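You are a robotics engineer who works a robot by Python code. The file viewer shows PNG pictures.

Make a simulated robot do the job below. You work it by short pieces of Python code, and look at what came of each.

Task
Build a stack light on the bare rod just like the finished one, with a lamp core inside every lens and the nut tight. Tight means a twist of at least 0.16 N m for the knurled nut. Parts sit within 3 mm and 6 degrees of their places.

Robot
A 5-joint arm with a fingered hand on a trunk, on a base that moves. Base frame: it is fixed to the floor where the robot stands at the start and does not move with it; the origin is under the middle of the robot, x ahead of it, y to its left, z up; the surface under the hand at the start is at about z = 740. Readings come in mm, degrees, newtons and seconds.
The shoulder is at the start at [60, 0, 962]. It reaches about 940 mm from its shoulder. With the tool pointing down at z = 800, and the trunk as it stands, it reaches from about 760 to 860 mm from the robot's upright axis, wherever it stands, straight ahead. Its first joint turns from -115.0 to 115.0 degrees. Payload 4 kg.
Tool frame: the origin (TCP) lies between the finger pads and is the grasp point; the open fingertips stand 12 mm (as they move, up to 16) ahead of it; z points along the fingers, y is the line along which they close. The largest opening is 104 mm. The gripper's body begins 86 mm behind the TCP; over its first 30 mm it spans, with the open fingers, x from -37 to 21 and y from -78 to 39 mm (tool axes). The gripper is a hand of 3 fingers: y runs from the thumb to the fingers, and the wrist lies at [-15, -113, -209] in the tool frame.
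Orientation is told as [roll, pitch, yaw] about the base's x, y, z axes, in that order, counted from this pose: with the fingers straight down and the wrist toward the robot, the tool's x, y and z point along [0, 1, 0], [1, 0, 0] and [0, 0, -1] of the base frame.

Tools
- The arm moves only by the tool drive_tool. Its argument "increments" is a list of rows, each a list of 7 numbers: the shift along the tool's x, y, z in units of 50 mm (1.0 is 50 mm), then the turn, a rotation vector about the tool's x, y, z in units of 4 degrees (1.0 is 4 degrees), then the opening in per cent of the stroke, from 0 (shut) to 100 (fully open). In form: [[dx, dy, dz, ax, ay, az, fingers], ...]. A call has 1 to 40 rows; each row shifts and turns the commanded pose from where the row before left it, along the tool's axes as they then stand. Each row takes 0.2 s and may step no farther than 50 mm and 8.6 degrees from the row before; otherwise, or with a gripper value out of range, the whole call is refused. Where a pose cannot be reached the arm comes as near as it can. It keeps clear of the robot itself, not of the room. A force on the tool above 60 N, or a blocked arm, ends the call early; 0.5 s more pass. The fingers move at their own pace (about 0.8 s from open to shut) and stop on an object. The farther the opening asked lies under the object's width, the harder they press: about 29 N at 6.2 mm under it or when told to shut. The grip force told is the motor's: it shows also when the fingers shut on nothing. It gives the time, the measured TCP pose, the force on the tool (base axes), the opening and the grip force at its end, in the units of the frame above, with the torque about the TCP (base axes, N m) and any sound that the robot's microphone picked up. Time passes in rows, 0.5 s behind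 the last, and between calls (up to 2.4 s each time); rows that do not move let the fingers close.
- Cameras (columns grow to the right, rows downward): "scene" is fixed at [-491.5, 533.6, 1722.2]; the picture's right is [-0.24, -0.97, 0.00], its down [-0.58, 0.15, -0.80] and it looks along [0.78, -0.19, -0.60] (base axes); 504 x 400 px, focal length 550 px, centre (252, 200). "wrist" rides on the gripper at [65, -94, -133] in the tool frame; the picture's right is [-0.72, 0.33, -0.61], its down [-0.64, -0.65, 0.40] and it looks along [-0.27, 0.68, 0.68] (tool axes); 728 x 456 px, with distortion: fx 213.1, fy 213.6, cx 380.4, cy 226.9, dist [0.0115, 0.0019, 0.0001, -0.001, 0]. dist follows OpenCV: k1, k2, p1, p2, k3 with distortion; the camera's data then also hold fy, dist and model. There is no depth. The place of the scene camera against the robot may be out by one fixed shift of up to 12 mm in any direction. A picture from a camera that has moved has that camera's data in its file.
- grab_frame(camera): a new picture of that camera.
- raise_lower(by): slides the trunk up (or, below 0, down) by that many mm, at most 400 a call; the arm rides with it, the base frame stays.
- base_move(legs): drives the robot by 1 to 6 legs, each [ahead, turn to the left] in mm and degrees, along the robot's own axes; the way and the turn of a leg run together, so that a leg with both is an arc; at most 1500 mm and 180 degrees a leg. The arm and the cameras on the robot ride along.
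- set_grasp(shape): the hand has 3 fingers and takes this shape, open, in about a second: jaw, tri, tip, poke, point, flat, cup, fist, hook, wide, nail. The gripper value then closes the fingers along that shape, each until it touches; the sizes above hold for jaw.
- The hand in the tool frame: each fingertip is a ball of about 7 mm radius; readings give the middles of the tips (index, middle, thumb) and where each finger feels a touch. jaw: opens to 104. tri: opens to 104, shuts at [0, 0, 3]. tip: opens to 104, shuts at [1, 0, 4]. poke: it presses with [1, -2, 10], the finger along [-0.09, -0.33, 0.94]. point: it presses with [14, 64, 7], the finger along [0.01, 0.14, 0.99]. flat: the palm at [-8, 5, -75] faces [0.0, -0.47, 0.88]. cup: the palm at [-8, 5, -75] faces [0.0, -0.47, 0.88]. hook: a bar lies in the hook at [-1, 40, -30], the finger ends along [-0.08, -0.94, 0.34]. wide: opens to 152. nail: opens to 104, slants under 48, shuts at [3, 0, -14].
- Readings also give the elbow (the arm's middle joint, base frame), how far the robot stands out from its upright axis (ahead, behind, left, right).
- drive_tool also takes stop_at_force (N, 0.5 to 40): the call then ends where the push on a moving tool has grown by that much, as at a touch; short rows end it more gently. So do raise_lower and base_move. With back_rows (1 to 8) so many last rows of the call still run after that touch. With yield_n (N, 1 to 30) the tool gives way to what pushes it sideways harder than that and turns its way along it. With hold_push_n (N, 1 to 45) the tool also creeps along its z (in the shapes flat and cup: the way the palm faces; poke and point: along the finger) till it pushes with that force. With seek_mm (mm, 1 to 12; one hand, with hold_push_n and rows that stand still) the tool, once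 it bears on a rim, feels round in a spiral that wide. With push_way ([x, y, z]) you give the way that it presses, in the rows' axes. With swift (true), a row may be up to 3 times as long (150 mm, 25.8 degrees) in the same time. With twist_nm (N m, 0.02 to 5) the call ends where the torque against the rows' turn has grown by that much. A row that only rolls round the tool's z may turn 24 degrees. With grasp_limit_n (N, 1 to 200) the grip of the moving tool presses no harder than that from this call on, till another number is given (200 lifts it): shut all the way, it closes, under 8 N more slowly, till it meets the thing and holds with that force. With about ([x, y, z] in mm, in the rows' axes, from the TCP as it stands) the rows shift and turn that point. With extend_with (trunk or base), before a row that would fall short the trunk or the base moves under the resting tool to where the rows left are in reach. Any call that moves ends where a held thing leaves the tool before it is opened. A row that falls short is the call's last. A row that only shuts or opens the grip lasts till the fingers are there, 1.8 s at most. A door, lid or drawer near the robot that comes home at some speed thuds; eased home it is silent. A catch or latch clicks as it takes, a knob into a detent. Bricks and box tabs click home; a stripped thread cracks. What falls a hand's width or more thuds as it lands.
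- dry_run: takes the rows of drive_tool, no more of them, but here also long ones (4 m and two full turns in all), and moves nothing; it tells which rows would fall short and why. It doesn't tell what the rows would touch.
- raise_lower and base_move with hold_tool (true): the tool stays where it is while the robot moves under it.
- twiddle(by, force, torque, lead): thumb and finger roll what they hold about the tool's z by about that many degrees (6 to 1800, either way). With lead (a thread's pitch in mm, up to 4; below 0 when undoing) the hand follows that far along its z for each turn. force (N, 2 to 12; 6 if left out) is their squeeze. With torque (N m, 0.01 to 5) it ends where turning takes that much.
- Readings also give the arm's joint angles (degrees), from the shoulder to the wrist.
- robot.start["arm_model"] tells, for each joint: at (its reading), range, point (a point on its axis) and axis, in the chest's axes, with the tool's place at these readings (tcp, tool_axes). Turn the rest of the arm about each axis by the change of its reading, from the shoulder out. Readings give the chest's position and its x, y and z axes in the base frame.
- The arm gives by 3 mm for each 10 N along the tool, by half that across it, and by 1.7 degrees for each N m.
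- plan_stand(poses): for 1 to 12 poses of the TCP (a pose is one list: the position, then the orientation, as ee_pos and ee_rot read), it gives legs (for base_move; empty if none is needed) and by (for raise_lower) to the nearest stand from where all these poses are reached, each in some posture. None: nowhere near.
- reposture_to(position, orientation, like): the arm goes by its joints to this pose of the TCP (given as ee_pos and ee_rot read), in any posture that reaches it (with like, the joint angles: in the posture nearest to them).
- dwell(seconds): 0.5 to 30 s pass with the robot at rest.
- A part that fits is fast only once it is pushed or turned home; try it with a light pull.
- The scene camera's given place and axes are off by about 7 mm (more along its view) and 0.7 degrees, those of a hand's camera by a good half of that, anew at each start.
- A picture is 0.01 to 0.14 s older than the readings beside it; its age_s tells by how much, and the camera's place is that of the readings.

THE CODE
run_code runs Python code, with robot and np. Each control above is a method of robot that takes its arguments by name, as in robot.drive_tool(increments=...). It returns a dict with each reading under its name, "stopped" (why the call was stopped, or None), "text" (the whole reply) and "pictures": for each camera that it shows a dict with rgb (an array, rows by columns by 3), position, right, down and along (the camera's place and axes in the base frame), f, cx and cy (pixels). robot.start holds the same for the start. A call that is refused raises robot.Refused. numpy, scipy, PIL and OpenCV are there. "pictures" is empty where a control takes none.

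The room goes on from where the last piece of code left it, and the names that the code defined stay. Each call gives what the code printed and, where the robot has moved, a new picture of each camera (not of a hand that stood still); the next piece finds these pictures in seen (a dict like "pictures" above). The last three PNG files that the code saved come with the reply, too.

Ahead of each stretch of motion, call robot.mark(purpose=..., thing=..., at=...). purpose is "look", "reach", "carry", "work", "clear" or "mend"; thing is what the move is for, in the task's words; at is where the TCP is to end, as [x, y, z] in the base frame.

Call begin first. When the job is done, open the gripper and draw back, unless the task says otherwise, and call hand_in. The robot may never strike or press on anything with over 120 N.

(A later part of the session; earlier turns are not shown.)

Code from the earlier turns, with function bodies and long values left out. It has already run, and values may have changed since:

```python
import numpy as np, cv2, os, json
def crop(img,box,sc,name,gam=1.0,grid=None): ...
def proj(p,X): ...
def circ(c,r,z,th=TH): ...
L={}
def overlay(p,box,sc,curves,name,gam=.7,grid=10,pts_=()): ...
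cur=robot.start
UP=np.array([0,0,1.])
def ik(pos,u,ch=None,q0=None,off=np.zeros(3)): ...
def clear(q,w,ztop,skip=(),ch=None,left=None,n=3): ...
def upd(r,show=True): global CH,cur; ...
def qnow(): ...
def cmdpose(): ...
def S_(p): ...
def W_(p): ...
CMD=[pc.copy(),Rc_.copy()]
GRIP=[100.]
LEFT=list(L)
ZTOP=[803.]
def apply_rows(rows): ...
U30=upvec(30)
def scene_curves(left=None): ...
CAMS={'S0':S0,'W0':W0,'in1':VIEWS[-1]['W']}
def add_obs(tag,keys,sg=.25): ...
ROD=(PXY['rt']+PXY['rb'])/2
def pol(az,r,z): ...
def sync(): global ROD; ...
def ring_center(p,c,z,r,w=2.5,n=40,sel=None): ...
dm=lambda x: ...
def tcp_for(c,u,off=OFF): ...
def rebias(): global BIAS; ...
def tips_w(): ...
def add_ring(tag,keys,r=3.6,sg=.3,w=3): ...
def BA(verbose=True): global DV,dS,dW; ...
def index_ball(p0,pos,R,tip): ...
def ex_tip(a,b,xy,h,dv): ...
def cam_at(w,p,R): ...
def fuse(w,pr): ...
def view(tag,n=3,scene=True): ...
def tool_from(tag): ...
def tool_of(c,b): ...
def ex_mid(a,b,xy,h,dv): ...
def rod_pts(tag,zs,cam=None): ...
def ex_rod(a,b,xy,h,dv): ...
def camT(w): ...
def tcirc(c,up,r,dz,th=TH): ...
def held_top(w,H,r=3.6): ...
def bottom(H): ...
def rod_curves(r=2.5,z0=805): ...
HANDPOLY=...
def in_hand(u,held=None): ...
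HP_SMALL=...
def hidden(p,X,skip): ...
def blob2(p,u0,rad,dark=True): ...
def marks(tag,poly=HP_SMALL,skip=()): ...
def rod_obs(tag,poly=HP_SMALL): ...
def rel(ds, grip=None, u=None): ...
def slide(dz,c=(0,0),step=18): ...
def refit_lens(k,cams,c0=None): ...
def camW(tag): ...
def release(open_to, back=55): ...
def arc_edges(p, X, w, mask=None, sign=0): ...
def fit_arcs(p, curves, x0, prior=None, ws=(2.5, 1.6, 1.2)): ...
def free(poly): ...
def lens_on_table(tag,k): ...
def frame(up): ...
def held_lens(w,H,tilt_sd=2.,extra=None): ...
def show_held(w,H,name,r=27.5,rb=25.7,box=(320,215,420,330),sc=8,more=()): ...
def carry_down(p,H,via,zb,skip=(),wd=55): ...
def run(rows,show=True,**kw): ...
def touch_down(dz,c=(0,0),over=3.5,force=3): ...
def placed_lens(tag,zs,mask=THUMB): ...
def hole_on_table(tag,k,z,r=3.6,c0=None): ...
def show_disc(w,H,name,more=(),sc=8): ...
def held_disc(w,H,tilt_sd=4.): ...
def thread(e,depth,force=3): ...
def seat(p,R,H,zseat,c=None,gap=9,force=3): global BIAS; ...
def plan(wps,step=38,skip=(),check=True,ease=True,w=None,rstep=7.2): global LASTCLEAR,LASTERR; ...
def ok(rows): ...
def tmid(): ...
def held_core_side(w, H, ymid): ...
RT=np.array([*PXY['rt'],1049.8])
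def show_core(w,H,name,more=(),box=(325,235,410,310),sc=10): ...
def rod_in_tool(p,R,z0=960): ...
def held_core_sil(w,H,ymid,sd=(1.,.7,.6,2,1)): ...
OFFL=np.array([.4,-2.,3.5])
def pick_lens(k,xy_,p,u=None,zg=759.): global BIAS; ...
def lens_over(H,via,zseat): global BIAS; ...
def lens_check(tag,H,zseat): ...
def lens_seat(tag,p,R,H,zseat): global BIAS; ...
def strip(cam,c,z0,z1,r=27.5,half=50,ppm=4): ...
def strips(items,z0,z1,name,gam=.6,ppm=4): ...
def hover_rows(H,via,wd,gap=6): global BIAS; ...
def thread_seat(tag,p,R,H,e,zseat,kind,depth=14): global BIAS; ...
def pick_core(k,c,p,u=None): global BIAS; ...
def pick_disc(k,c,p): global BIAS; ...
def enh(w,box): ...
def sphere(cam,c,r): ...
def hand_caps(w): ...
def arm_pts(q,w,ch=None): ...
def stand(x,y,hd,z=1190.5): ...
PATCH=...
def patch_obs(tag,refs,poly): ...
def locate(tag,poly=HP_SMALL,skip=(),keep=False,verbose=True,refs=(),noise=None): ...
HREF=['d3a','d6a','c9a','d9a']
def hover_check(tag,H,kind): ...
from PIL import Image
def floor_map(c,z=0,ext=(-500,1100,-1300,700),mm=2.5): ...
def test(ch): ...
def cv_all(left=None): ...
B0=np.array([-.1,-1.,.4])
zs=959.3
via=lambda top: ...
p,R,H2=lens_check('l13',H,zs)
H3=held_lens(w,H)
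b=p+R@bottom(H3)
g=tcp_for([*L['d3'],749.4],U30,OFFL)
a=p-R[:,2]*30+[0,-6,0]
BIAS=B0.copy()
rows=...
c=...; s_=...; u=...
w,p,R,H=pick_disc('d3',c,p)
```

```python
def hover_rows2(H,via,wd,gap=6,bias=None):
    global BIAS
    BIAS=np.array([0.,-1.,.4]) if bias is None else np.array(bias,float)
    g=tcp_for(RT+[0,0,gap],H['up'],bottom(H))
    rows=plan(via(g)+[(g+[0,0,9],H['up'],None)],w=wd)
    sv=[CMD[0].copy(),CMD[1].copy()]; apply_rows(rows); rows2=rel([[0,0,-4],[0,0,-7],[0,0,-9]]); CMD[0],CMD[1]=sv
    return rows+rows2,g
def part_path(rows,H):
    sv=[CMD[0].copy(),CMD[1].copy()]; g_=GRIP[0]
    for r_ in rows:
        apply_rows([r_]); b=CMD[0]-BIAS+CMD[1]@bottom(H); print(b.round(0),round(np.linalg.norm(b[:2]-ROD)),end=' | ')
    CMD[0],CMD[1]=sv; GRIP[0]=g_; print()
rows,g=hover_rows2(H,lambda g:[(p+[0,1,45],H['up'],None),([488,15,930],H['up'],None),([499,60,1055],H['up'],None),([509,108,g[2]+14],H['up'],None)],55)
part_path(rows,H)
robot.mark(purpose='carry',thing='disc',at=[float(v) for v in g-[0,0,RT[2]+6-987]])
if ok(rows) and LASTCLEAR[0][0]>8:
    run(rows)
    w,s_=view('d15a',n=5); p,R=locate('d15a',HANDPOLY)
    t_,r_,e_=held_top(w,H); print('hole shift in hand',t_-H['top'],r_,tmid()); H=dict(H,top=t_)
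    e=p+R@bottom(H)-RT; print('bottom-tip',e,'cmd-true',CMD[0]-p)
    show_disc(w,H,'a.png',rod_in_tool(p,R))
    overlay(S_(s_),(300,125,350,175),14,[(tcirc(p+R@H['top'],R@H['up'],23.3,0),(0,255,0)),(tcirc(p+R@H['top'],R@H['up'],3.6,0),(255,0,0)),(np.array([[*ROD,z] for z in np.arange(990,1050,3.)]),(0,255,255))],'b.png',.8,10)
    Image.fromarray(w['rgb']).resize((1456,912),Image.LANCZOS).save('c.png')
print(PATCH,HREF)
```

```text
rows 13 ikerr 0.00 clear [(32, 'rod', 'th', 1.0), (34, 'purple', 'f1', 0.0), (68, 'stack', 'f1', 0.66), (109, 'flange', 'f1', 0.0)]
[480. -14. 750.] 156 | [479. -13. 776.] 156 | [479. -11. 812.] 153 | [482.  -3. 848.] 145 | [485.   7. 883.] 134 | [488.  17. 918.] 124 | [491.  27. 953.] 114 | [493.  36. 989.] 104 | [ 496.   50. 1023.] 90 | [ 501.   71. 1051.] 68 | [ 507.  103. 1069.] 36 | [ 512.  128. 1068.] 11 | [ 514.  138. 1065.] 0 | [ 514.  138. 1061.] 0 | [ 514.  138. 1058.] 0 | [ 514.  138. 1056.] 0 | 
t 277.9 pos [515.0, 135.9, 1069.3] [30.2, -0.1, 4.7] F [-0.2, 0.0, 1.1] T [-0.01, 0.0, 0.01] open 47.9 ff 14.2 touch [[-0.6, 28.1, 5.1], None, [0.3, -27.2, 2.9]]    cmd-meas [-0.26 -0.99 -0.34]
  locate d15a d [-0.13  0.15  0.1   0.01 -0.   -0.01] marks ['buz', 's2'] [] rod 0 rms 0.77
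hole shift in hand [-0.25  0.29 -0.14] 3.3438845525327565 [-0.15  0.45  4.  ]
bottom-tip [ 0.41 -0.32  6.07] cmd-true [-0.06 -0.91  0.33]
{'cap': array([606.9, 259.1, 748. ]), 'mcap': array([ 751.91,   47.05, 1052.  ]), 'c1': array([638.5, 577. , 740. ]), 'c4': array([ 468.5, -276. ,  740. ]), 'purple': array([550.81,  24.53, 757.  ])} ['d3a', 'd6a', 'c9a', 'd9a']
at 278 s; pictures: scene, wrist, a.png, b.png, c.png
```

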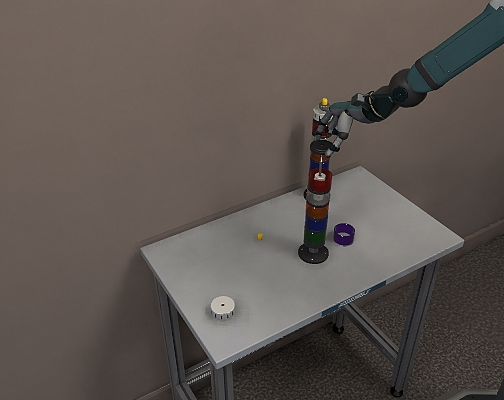

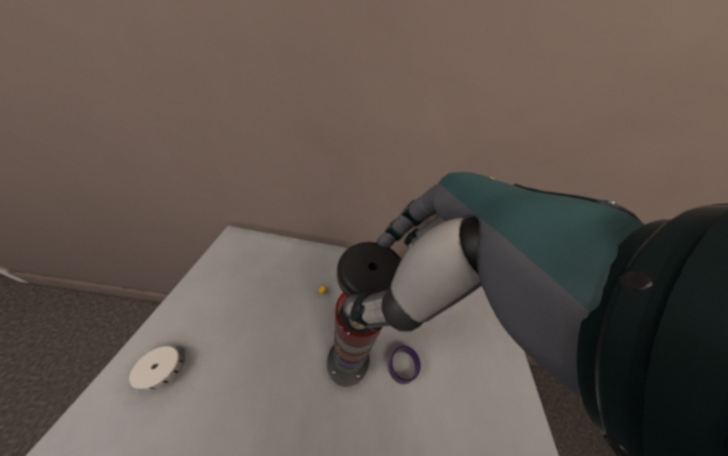

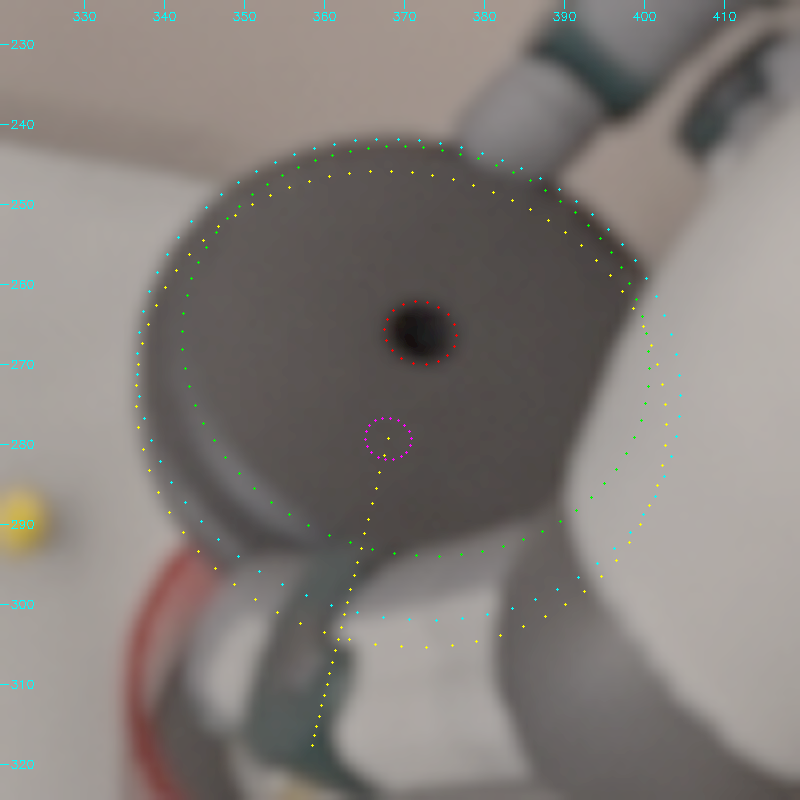

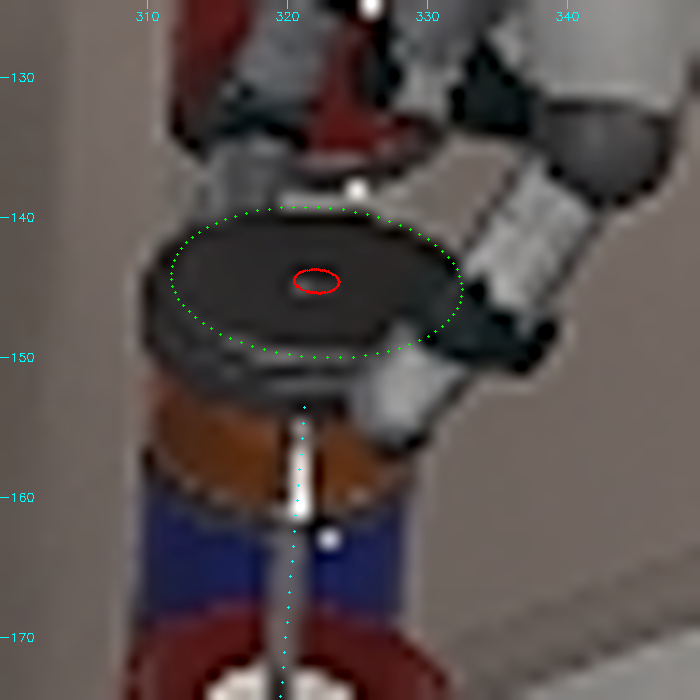

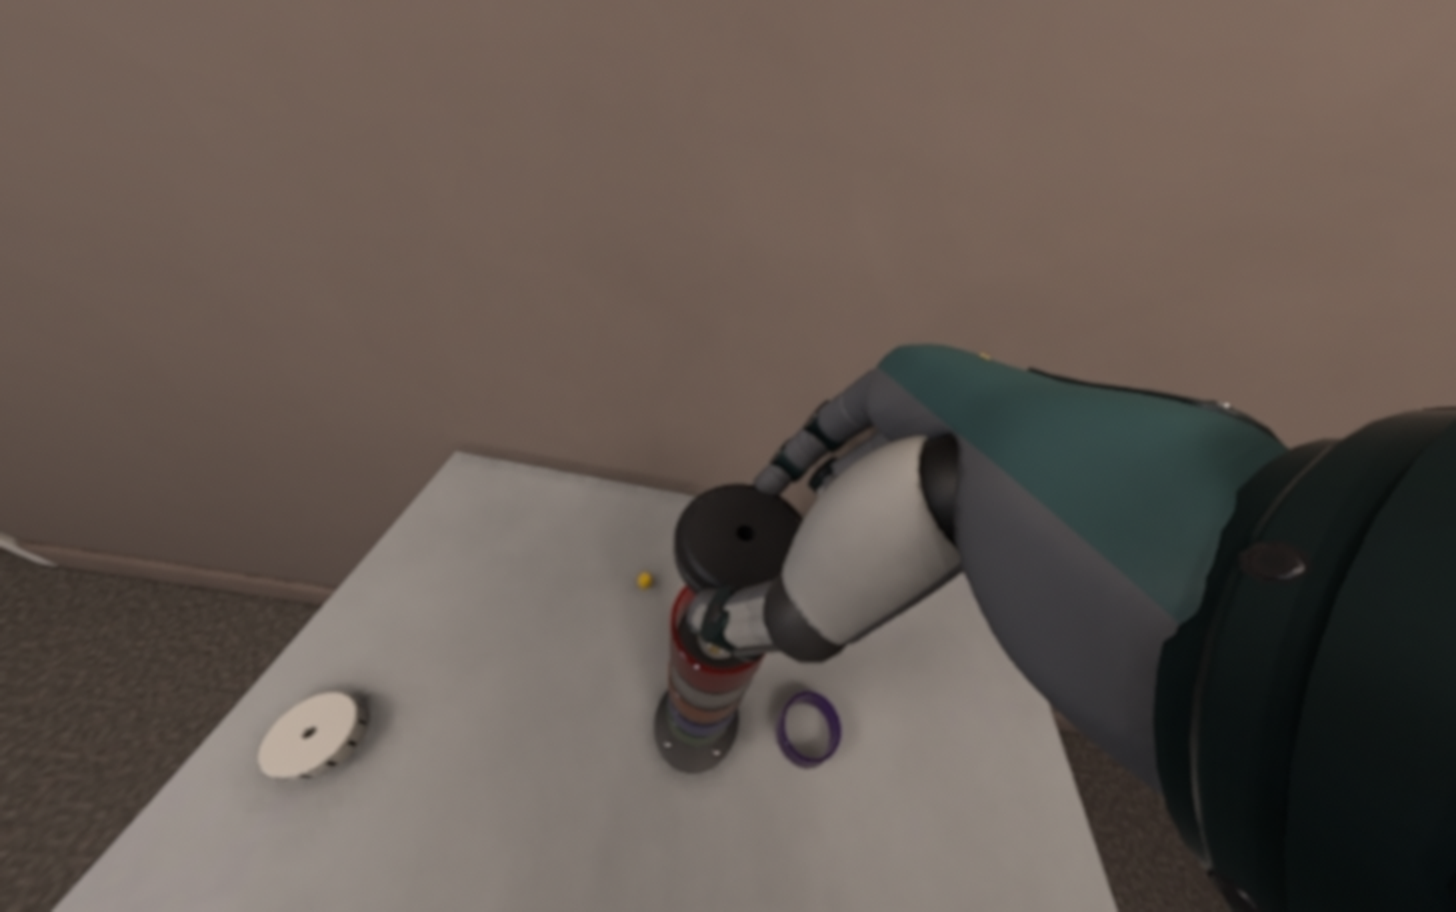

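```python
def thread_seat2(tag,p,R,H,e,zseat,kind,depth=14,cs=(0,0),gap=9):
    global BIAS
    BIAS=CMD[0]-p; poly=HANDPOLY if kind=='disc' else HP_SMALL
    e=e.copy(); e[:2]+=.5*(BIAS[:2]-B0[:2])
    r=thread(e,depth)
    w,s_=view(tag+'b',scene=False); p,R=locate(tag+'b',poly); e=p+R@bottom(H)-RT; print('  after threading',e)
    show_disc(w,H,'a.png',rod_in_tool(p,R))
    if r['stopped'] or cur['finger_force']<8: print('NOT THREADED'); return p,R,None
    r=seat(p,R,H,zseat,c=-.7*e[:2]+np.array(cs),gap=gap)
    w,s_=view(tag+'c'); p,R=locate(tag+'c',poly); b=p+R@bottom(H); print('  seated at',b-[*ROD,zseat])
    show_disc(w,H,'b.png')
    u=proj(S_(s_),[*ROD,zseat])[0].astype(int); crop(s_['rgb'],(u[0]-40,u[1]-35,u[0]+40,u[1]+40),10,'c.png',.7,10)
    return p,R,(b[2]-zseat if r['stopped'] else None)
p,R,dz=thread_seat2('d15',p,R,H,e,987.3,'disc',cs=(-.1,-.3))
```

```text
t 279.7 pos [514.1, 137.9, 1044.7] [30.1, 0.0, 4.7] F [-0.6, 0.0, -0.6] T [-0.01, -0.01, 0.02] open 47.9 ff 14.2 touch [[-1.1, 27.9, 4.1], None, [-0.5, -27.6, 2.8]]    cmd-meas [ 0.21 -2.72  0.26]
  locate d15b d [ 0.47  0.11  0.34 -0.   -0.12  0.01] marks ['buz', 's2'] [] rod 0 rms 0.46
  after threading [  0.62   0.12 -17.56]
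  slid [514.0, 135.0, 1009.7] [0.0, 2.3, 0.2]
t 282.5 pos [514.7, 134.8, 1000.5] [30.1, -0.1, 4.7] F [0.6, 1.1, 2.5] T [0.01, -0.05, 0.01] open 47.7 ff 13.8 touch [[-0.4, 28.3, 4.3], None, [1.1, -25.8, 2.5]] | STOP: stopped in row 6: the force on the tool changed by as much as was aske  cmd-meas [-0.84 -0.25 -0.26]
  locate d15c d [ 0.09  0.16  0.01  0.01 -0.01  0.02] marks ['buz'] [] rod 0 rms 0.21
  seated at [ 0.35 -1.32  0.06]
at 282 s; pictures: scene, wrist, a.png, b.png, c.png
```

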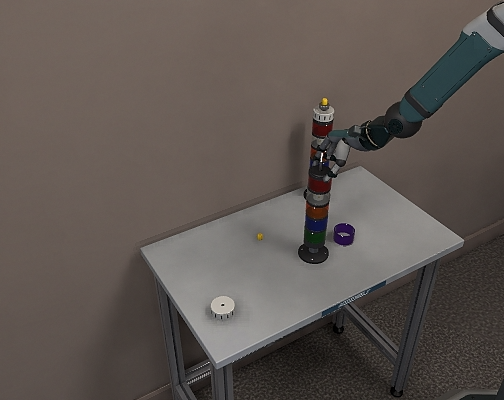

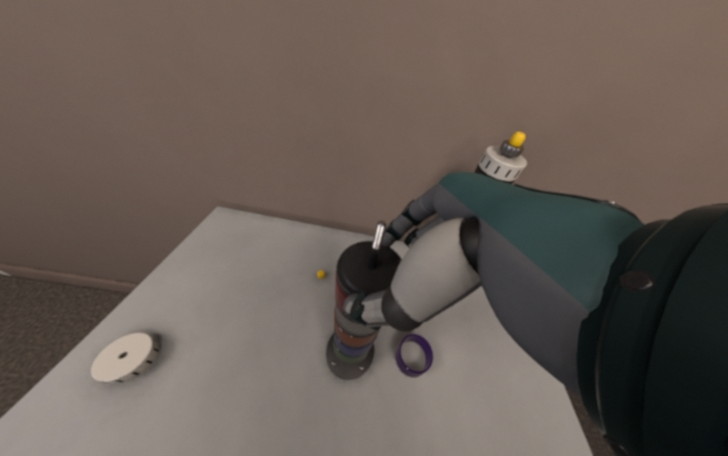

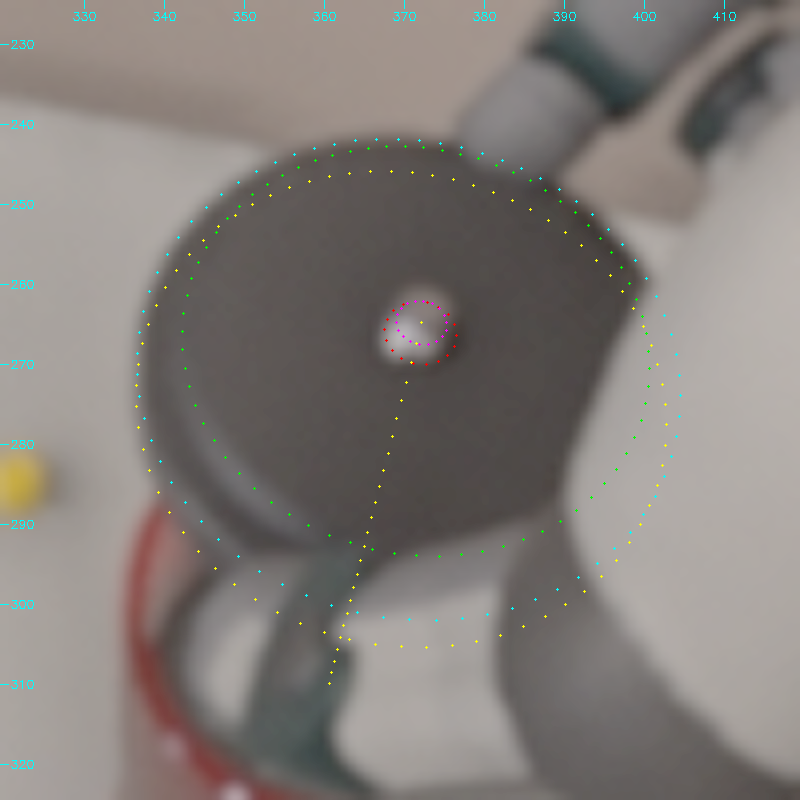

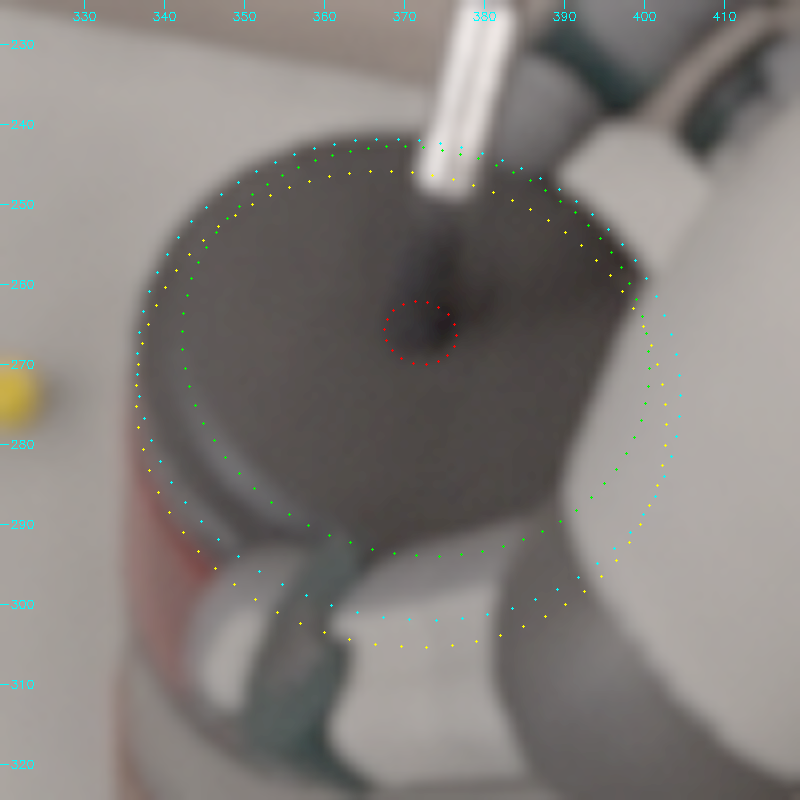

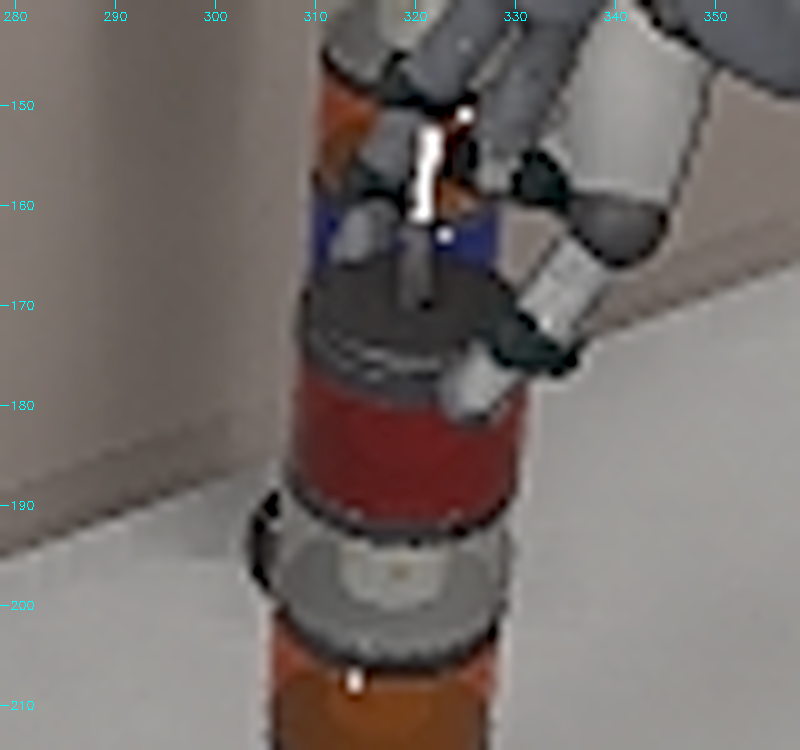

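```python
BIAS=CMD[0]-p
robot.mark(purpose='clear',thing='disc',at=[float(v) for v in p+[0,-6,60]])
run(release(68))
ZTOP[0]=1002
g=tcp_for([*L['buz'],752.5],U30,OFFL); BIAS=B0.copy()
rows=plan([(p+[0,-3,35],U30,68),([505,148,1083],U30,68),([462,225,1075],U30,68),([405,340,960],U30,68),([380,396,835],U30,68),(g+[0,0,30],U30,68)],step=44)
print(LASTCLEAR)
robot.mark(purpose='reach',thing='buzzer',at=[float(v) for v in g])
good=ok(rows)
sv=[CMD[0].copy(),CMD[1].copy()]; q=qnow()
for r_ in rows:
    apply_rows([r_]); q,_=ik(CMD[0]-BIAS,U30,None,q); print((CMD[0]-BIAS).round(0),clear(q,70,1002,(),None,LEFT,2))
CMD[0],CMD[1]=sv
```

```text
t 283.6 pos [514.4, 133.8, 999.7] [30.0, -0.1, 4.6] F [0.1, 0.1, 0.6] T [0.01, -0.01, -0.01] open 70.7 ff 0.0 touch None   ['mean force: [0.34, 0.76, 0.53]'] cmd-meas [-0.54  0.75  0.54]
rows 15 ikerr 0.00 clear [(6, 'stack', 'f1', 0.0), (12, 'buz', 'th', 1.0), (20, 'rod', 'f2', 0.0), (165, 'model', 'f1', 0.05)]
[(6, 'stack', 'f1', 0.0), (12, 'buz', 'th', 1.0), (20, 'rod', 'f2', 0.0), (165, 'model', 'f1', 0.05), (235, 'wall', 'f1', 0.28)]
[ 514.  133. 1012.] [(8, 'stack', 'f1'), (23, 'rod', 'f2')]
[ 514.  132. 1041.] [(29, 'rod', 'f2'), (31, 'stack', 'f1')]
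[ 507.  144. 1081.] [(35, 'rod', 'f1'), (69, 'stack', 'f1')]
[ 487.  180. 1081.] [(48, 'rod', 'f1'), (72, 'stack', 'f1')]
[ 467.  216. 1076.] [(68, 'rod', 'f2'), (87, 'stack', 'f1')]
[ 448.  251. 1064.] [(88, 'rod', 'palm'), (105, 'stack', 'f2')]
[ 433.  281. 1039.] [(99, 'rod', 'palm'), (113, 'stack', 'palm')]
[ 421.  307. 1008.] [(113, 'stack', 'palm'), (114, 'rod', 'cuff')]
[410. 330. 975.] [(117, 'stack', 'cuff'), (122, 'rod', 'cuff')]
[399. 352. 941.] [(121, 'stack', 'cuff'), (136, 'rod', 'cuff')]
[390. 371. 905.] [(129, 'buz', 'f1'), (130, 'stack', 'cuff')]
[383. 387. 867.] [(90, 'buz', 'f1'), (135, 'stack', 'wrist')]
[379. 398. 827.] [(50, 'buz', 'f1'), (134, 'stack', 'fore')]
[378. 403. 798.] [(23, 'buz', 'th'), (135, 'stack', 'fore')]
[378. 405. 785.] [(12, 'buz', 'th'), (136, 'stack', 'fore')]
at 284 s; pictures: scene, wrist
```

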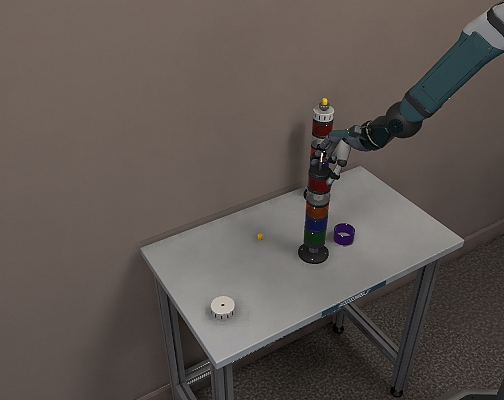

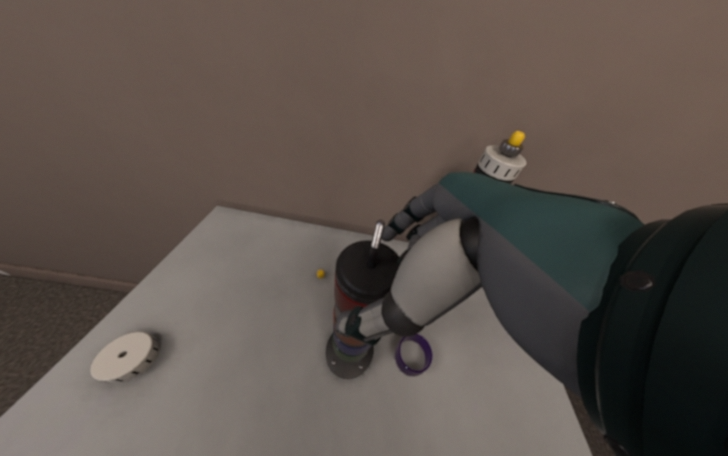

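```python
if good:
    run(rows)
    w,s_=view('p16',n=5); p,R=locate('p16',HANDPOLY,skip=('buz',)); c=hole_on_table('p16','buz',762.6); print(p,CMD[0]-p)
    overlay(camW('p16'),(310,220,430,340),8,[(circ(c,27.5,762.6),(0,255,0)),(circ(c,3.6,762.6),(0,255,255)),(circ(c,27.5,740),(255,255,0))],'a.png',1,20)
    sc=S_(s_); u=proj(sc,[*ROD,900])[0].astype(int)
    zs_=[799.3+40*i for i in range(5)]
    cv=[(circ(ROD,27.5,z)[::2],(0,255,255)) for z in zs_]+[(circ(ROD,23.3,1002),(0,255,0))]
    a=overlay(sc,(290,90,350,265),7,cv,None,.6,10); b_=crop(s_['rgb'],(290,90,350,265),7,None,.6,10)
    Image.fromarray(np.hstack([a,b_])).save('b.png')
```

```text
t 287.1 pos [378.3, 403.7, 785.9] [29.9, 0.1, 29.0] F [-0.2, 0.7, 0.0] T [0.01, -0.01, 0.01] open 70.8 ff 0.1 touch None    cmd-meas [-0.42 -0.02 -0.17]
  locate p16 d [0. 0. 0. 0. 0. 0.] marks [] [] rod 0 rms 0.00
  hole buz [375.03 405.69   3.68] moved [-0.18  0.15] e 0.19
[377.81 403.18 786.16] [ 0.06  0.51 -0.43]
at 287 s; pictures: scene, wrist, a.png, b.png
```

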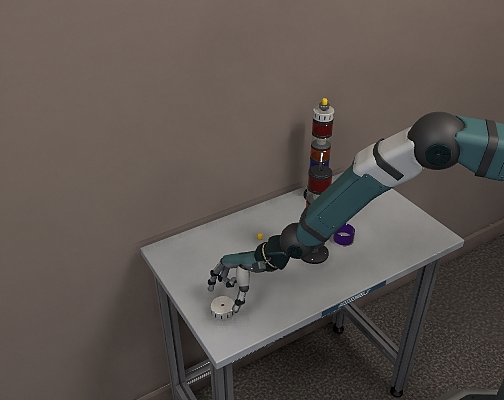

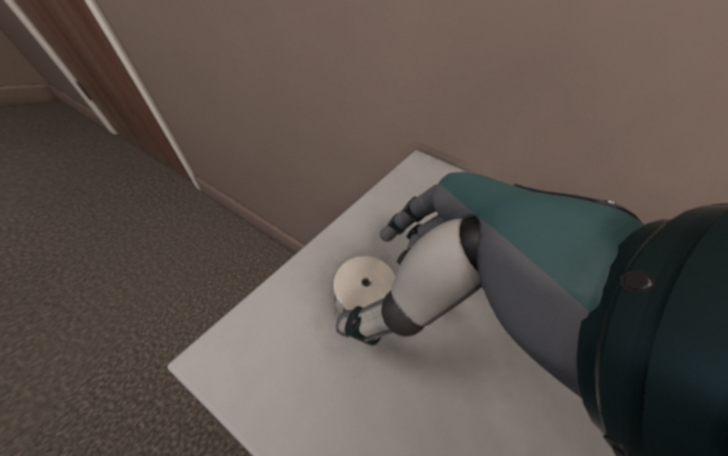

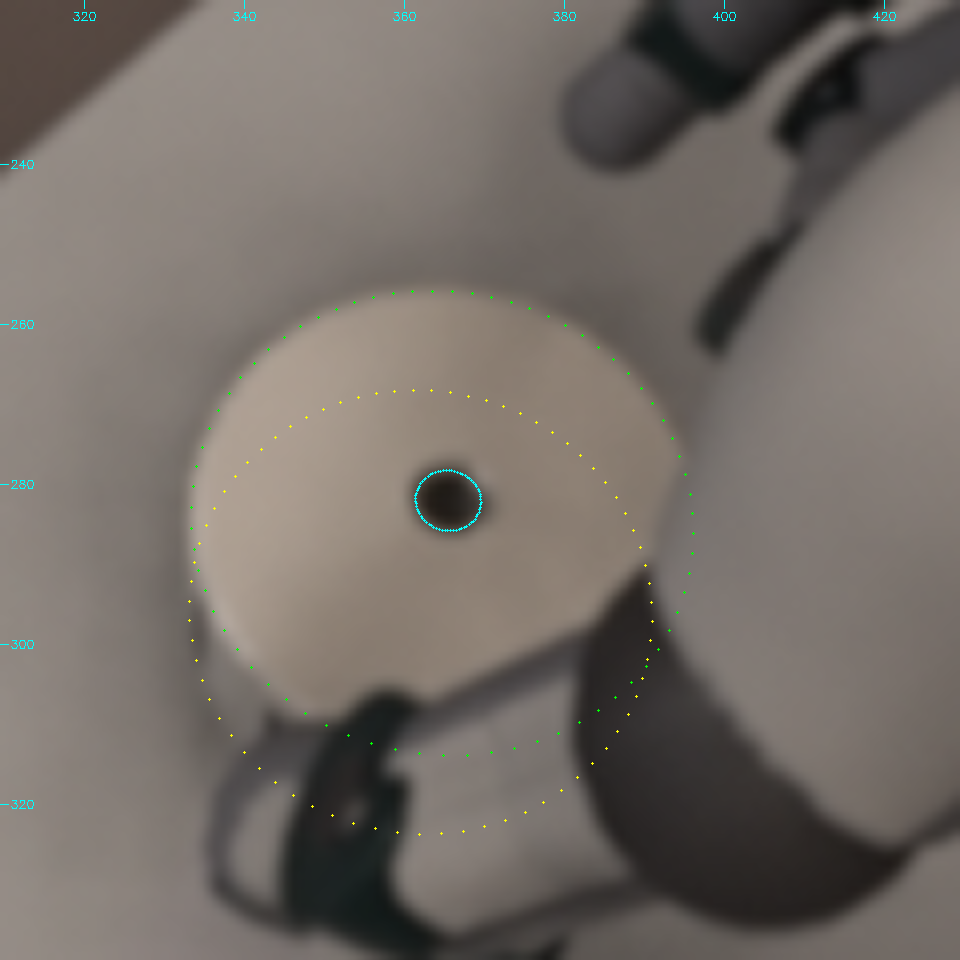

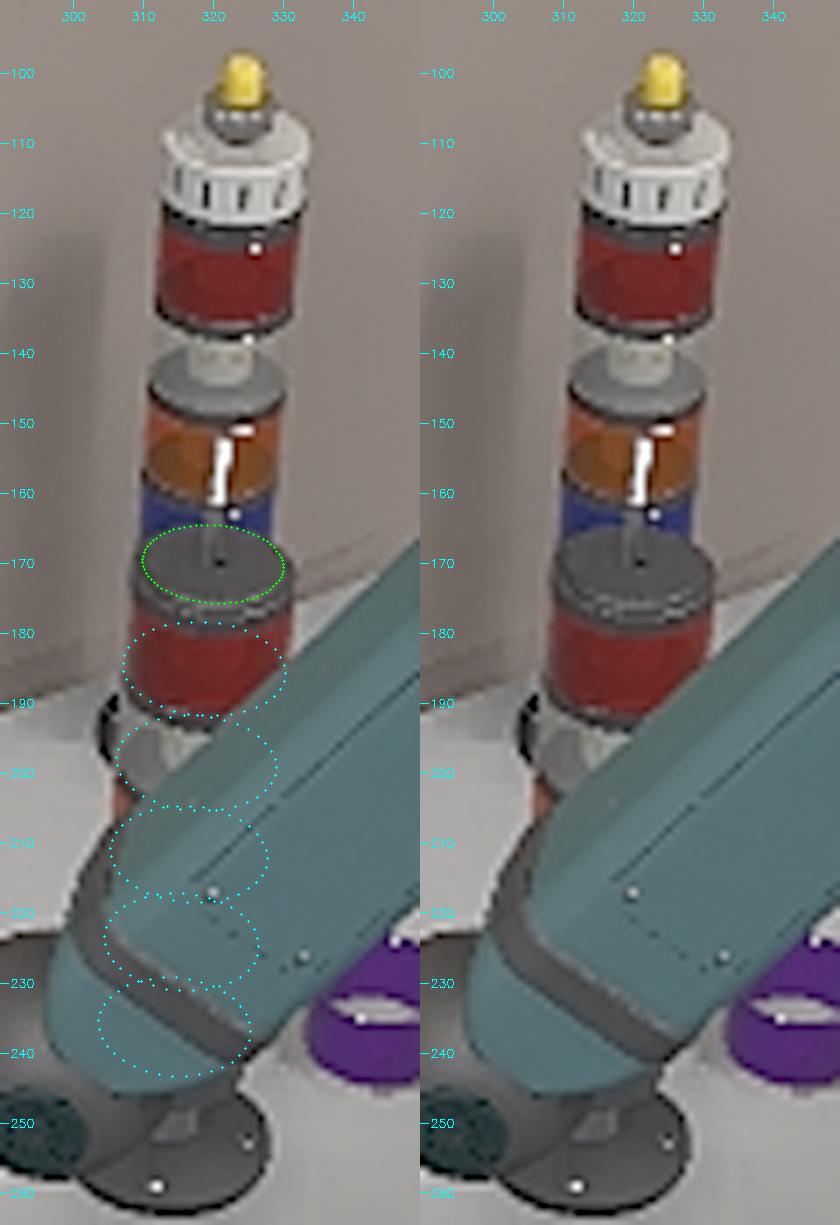

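```python
BIAS=.6*(CMD[0]-p)+.4*B0
g=tcp_for([*c,753.],U30,OFFL)
rows=plan([(g,U30,None)],step=10,skip=('buz',))+[[0,0,0,0,0,0,0]]
run(rows,grasp_limit_n=14)
w,s_=view('g_buz',n=5,scene=False); p,R=locate('g_buz',HANDPOLY,skip=('buz',))
c2=hole_on_table('g_buz','buz',762.6,c0=c-R[:2,1]*1.); LEFT.remove('buz')
H=dict(top=R.T@(np.array([*c2,762.6])-p),up=R.T@UP,h=22.6); print('in hand',H['top'],p,tmid(),cur['touch'])
def show_cyl(w,H,name,rs=(27.5,),more=(),box=(325,220,425,320),sc=8):
    cv=[(tcirc(H['top'],H['up'],3.6,0),(255,0,0))]
    for r_ in rs: cv+=[(tcirc(H['top'],H['up'],r_,0),(0,255,0)),(tcirc(H['top'],H['up'],r_,-H['h']),(255,255,0))]
    overlay(camT(w),box,sc,cv+list(more),name,.9,10)
show_cyl(w,H,'a.png')
```

```text
rows 6 ikerr 0.00 clear [(136, 'stack', 'fore', 0.0), (160, 'rod', 'fore', 0.0), (183, 'flange', 'cuff', 1.0)]
t 289.8 pos [377.2, 404.7, 755.4] [29.9, 0.1, 29.0] F [0.2, -0.1, 0.0] T [-0.01, 0.03, -0.01] open 49.3 ff 14.6 touch [[-0.1, 27.7, 3.6], None, [-0.2, -26.7, 2.1]]    cmd-meas [0.59 0.04 0.33]
  locate g_buz d [0. 0. 0. 0. 0. 0.] marks [] [] rod 0 rms 0.00
  hole buz [374.89 406.45   3.57] moved [-0.33  0.91] e 0.18
in hand [ 5.99 -0.93 -4.9 ] [377.03 404.49 755.37] [-0.15  0.5   2.85] [[-0.1, 27.7, 3.6], None, [-0.2, -26.7, 2.1]]
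at 290 s; pictures: scene, wrist, a.png
```

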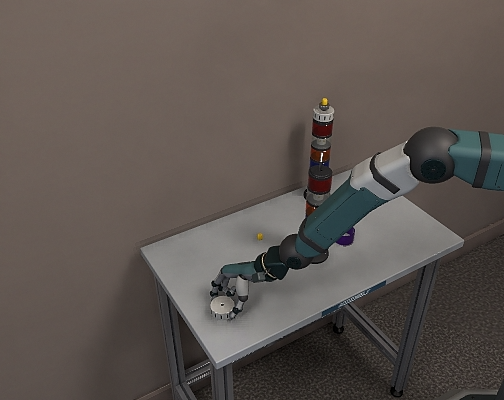

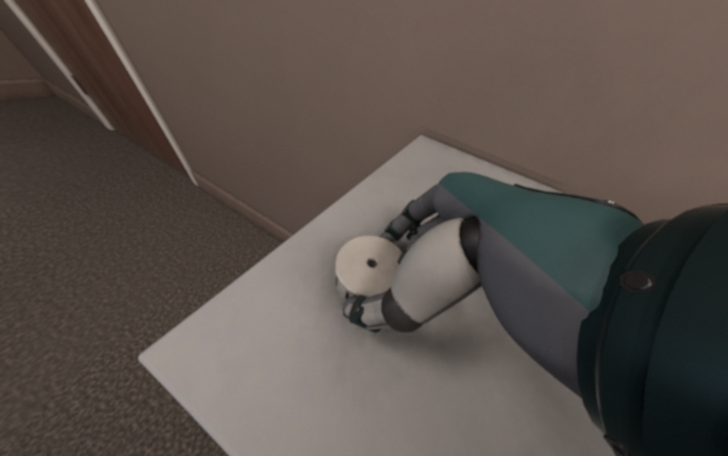

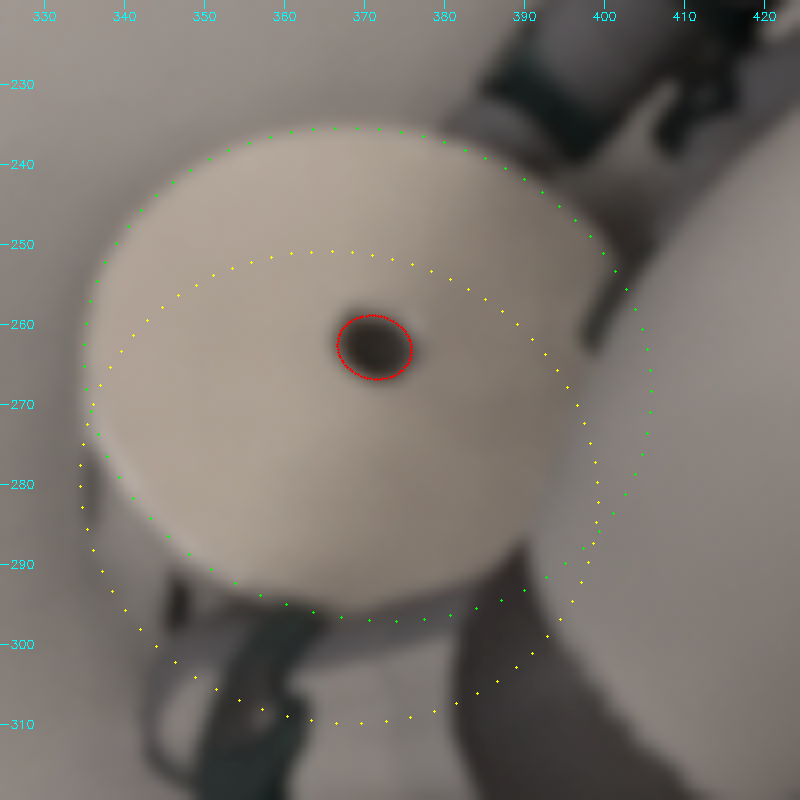

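```python
print(cur['fingertips'])
c_=camT(w); d=H['top']-c_['position']; d/=np.linalg.norm(d); print('ray',d)
rows,g=hover_rows2(H,lambda g:[(p+[1,-2,45],H['up'],None),([400,355,920],H['up'],None),([445,262,1060],H['up'],None),([495,172,g[2]+15],H['up'],None)],55)
part_path(rows,H)
robot.mark(purpose='carry',thing='buzzer',at=[float(v) for v in g-[0,0,RT[2]+6-1002]])
if ok(rows) and LASTCLEAR[0][0]>8:
    run(rows)
    w,s_=view('z1',n=6); p,R=locate('z1',HANDPOLY,refs=['d15a'])
    t_,r_,e_=held_top(w,H); print('hole shift in hand',t_-H['top'],r_,tmid(),cur['fingertips']); H=dict(H,top=t_)
    e=p+R@bottom(H)-RT; print('bottom-tip',e,'cmd-true',CMD[0]-p)
    show_cyl(w,H,'a.png',more=rod_in_tool(p,R))
    overlay(S_(s_),(300,120,350,175),14,[(tcirc(p+R@H['top'],R@H['up'],27.5,0),(0,255,0)),(tcirc(p+R@H['top'],R@H['up'],27.5,-22.6),(255,255,0)),(tcirc(p+R@H['top'],R@H['up'],3.6,0),(255,0,0)),(np.array([[*ROD,z] for z in np.arange(1003,1050,3.)]),(0,255,255))],'b.png',.8,10)
```

```text
[[0.2, 30.2, 3.9], [-7.5, -4.5, -49.7], [0.3, -32.6, 2.1]]
ray [-0.34  0.55  0.76]
rows 16 ikerr 0.00 clear [(33, 'rod', 'f1', 0.97), (68, 'stack', 'f1', 1.0), (179, 'model', 'f1', 1.0), (183, 'flange', 'cuff', 0.0)]
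[376. 407. 751.] 303 | [376. 405. 776.] 301 | [378. 399. 811.] 295 | [383. 387. 844.] 281 | [391. 372. 876.] 264 | [399. 356. 907.] 247 | [406. 340. 939.] 230 | [413. 324. 970.] 212 | [ 422.  307. 1000.] 192 | [ 432.  286. 1027.] 169 | [ 446.  260. 1047.] 140 | [ 462.  230. 1060.] 106 | [ 479.  200. 1068.] 71 | [ 497.  169. 1071.] 35 | [ 509.  147. 1067.] 10 | [ 514.  138. 1065.] 0 | [ 514.  138. 1061.] 0 | [ 514.  138. 1058.] 0 | [ 514.  138. 1056.] 0 | 
t 294.0 pos [514.8, 135.6, 1070.4] [29.9, 0.1, 4.7] F [0.7, 0.1, -1.1] T [-0.02, 0.01, -0.01] open 48.1 ff 14.1 touch [[-0.3, 27.2, 3.6], None, [-0.2, -27.0, 3.6]]    cmd-meas [ 0.73 -1.38  1.17]
  locate z1 d [ 0.24  0.37 -0.24  0.07 -0.08 -0.04] marks ['s2'] ['c1', 'purple'] rod 0 rms 0.65
hole shift in hand [0.21 0.29 0.12] 3.5066806896025104 [-0.25  0.1   3.6 ] [[0.2, 30.2, 3.9], [-8.3, -2.7, -58.8], [-0.8, -31.5, 3.7]]
bottom-tip [-1.1  -0.12  5.39] cmd-true [ 1.37 -0.62  1.02]
at 294 s; pictures: scene, wrist, a.png, b.png
```

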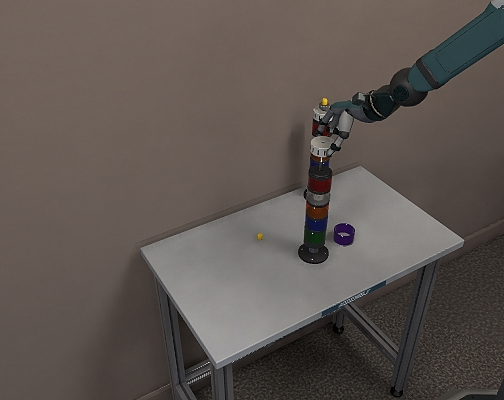

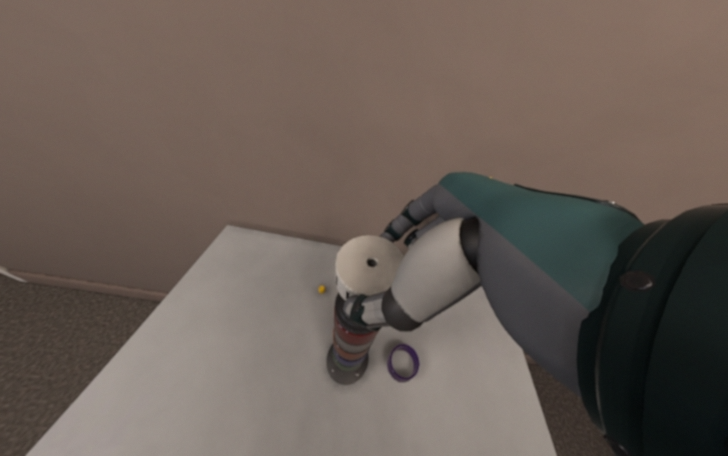

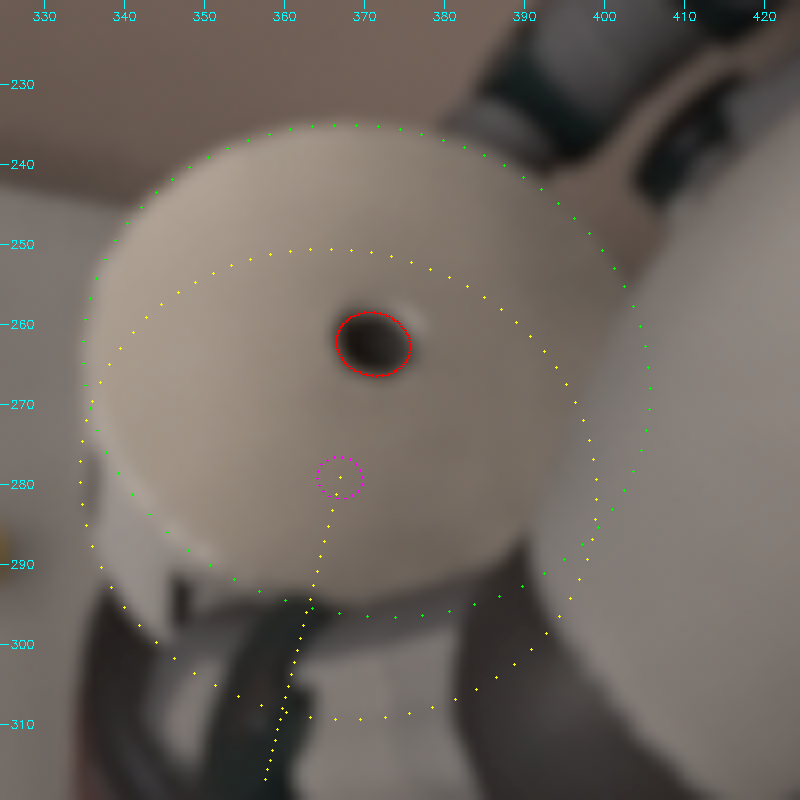

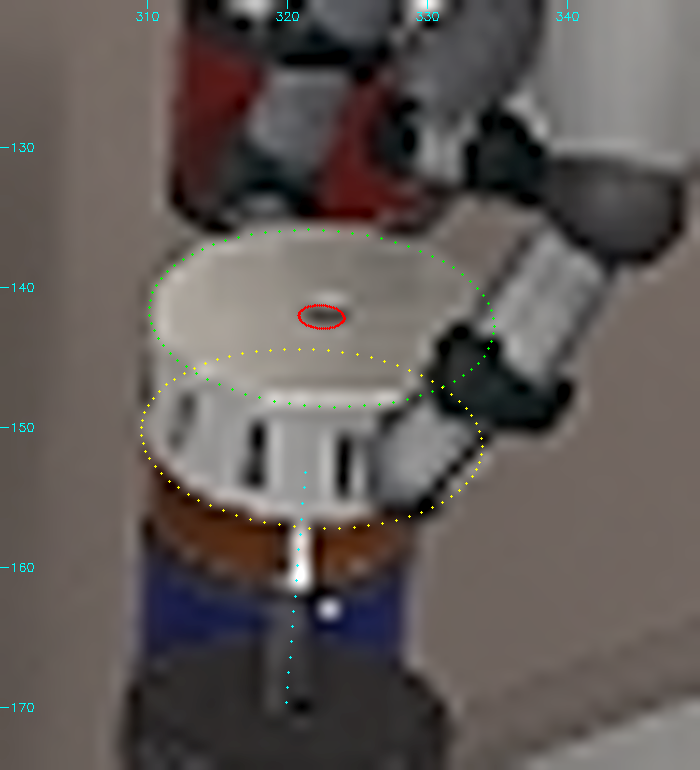

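```python
e=e+[.25,0,0]
p,R,dz=thread_seat2('z1',p,R,H,e,1002.,'disc',depth=18,cs=(0,0),gap=7)
w=CAMS['z1c'] if 'z1c' in CAMS else CAMS['z1b']
show_cyl(w,H,'b.png',more=rod_in_tool(p,R)); print(dz,cur['force'])
```

```text
t 295.8 pos [515.3, 136.0, 1044.9] [29.9, 0.2, 4.7] F [-0.4, -0.3, -0.9] T [0.02, 0.01, -0.02] open 48.1 ff 13.9 touch [[-0.2, 27.6, 3.9], None, [-0.8, -26.4, 2.9]]    cmd-meas [ 0.34 -1.85  0.17]
  locate z1b d [-0.15  0.13 -0.1   0.02  0.02 -0.01] marks ['s2'] [] rod 0 rms 0.39
  after threading [  0.41   0.82 -21.19]
  slid [514.2, 134.7, 1024.1] [-0.5, 0.2, -0.4]
t 298.4 pos [515.5, 135.2, 1016.8] [30.0, 0.0, 4.6] F [0.7, 0.9, 1.8] T [0.01, -0.01, -0.02] open 48.0 ff 13.9 touch [[-0.3, 27.5, 3.9], None, [0.1, -26.5, 3.2]] | STOP: stopped in row 6: the force on the tool changed by as much as was aske  cmd-meas [-0.5  -0.99  1.26]
  locate z1c d [0. 0. 0. 0. 0. 0.] marks [] [] rod 0 rms 0.00
  seated at [-0.12  0.13 -0.3 ]
-0.30383349262410775 [0.7, 0.9, 1.8]
at 298 s; pictures: scene, wrist, a.png, c.png, b.png
```

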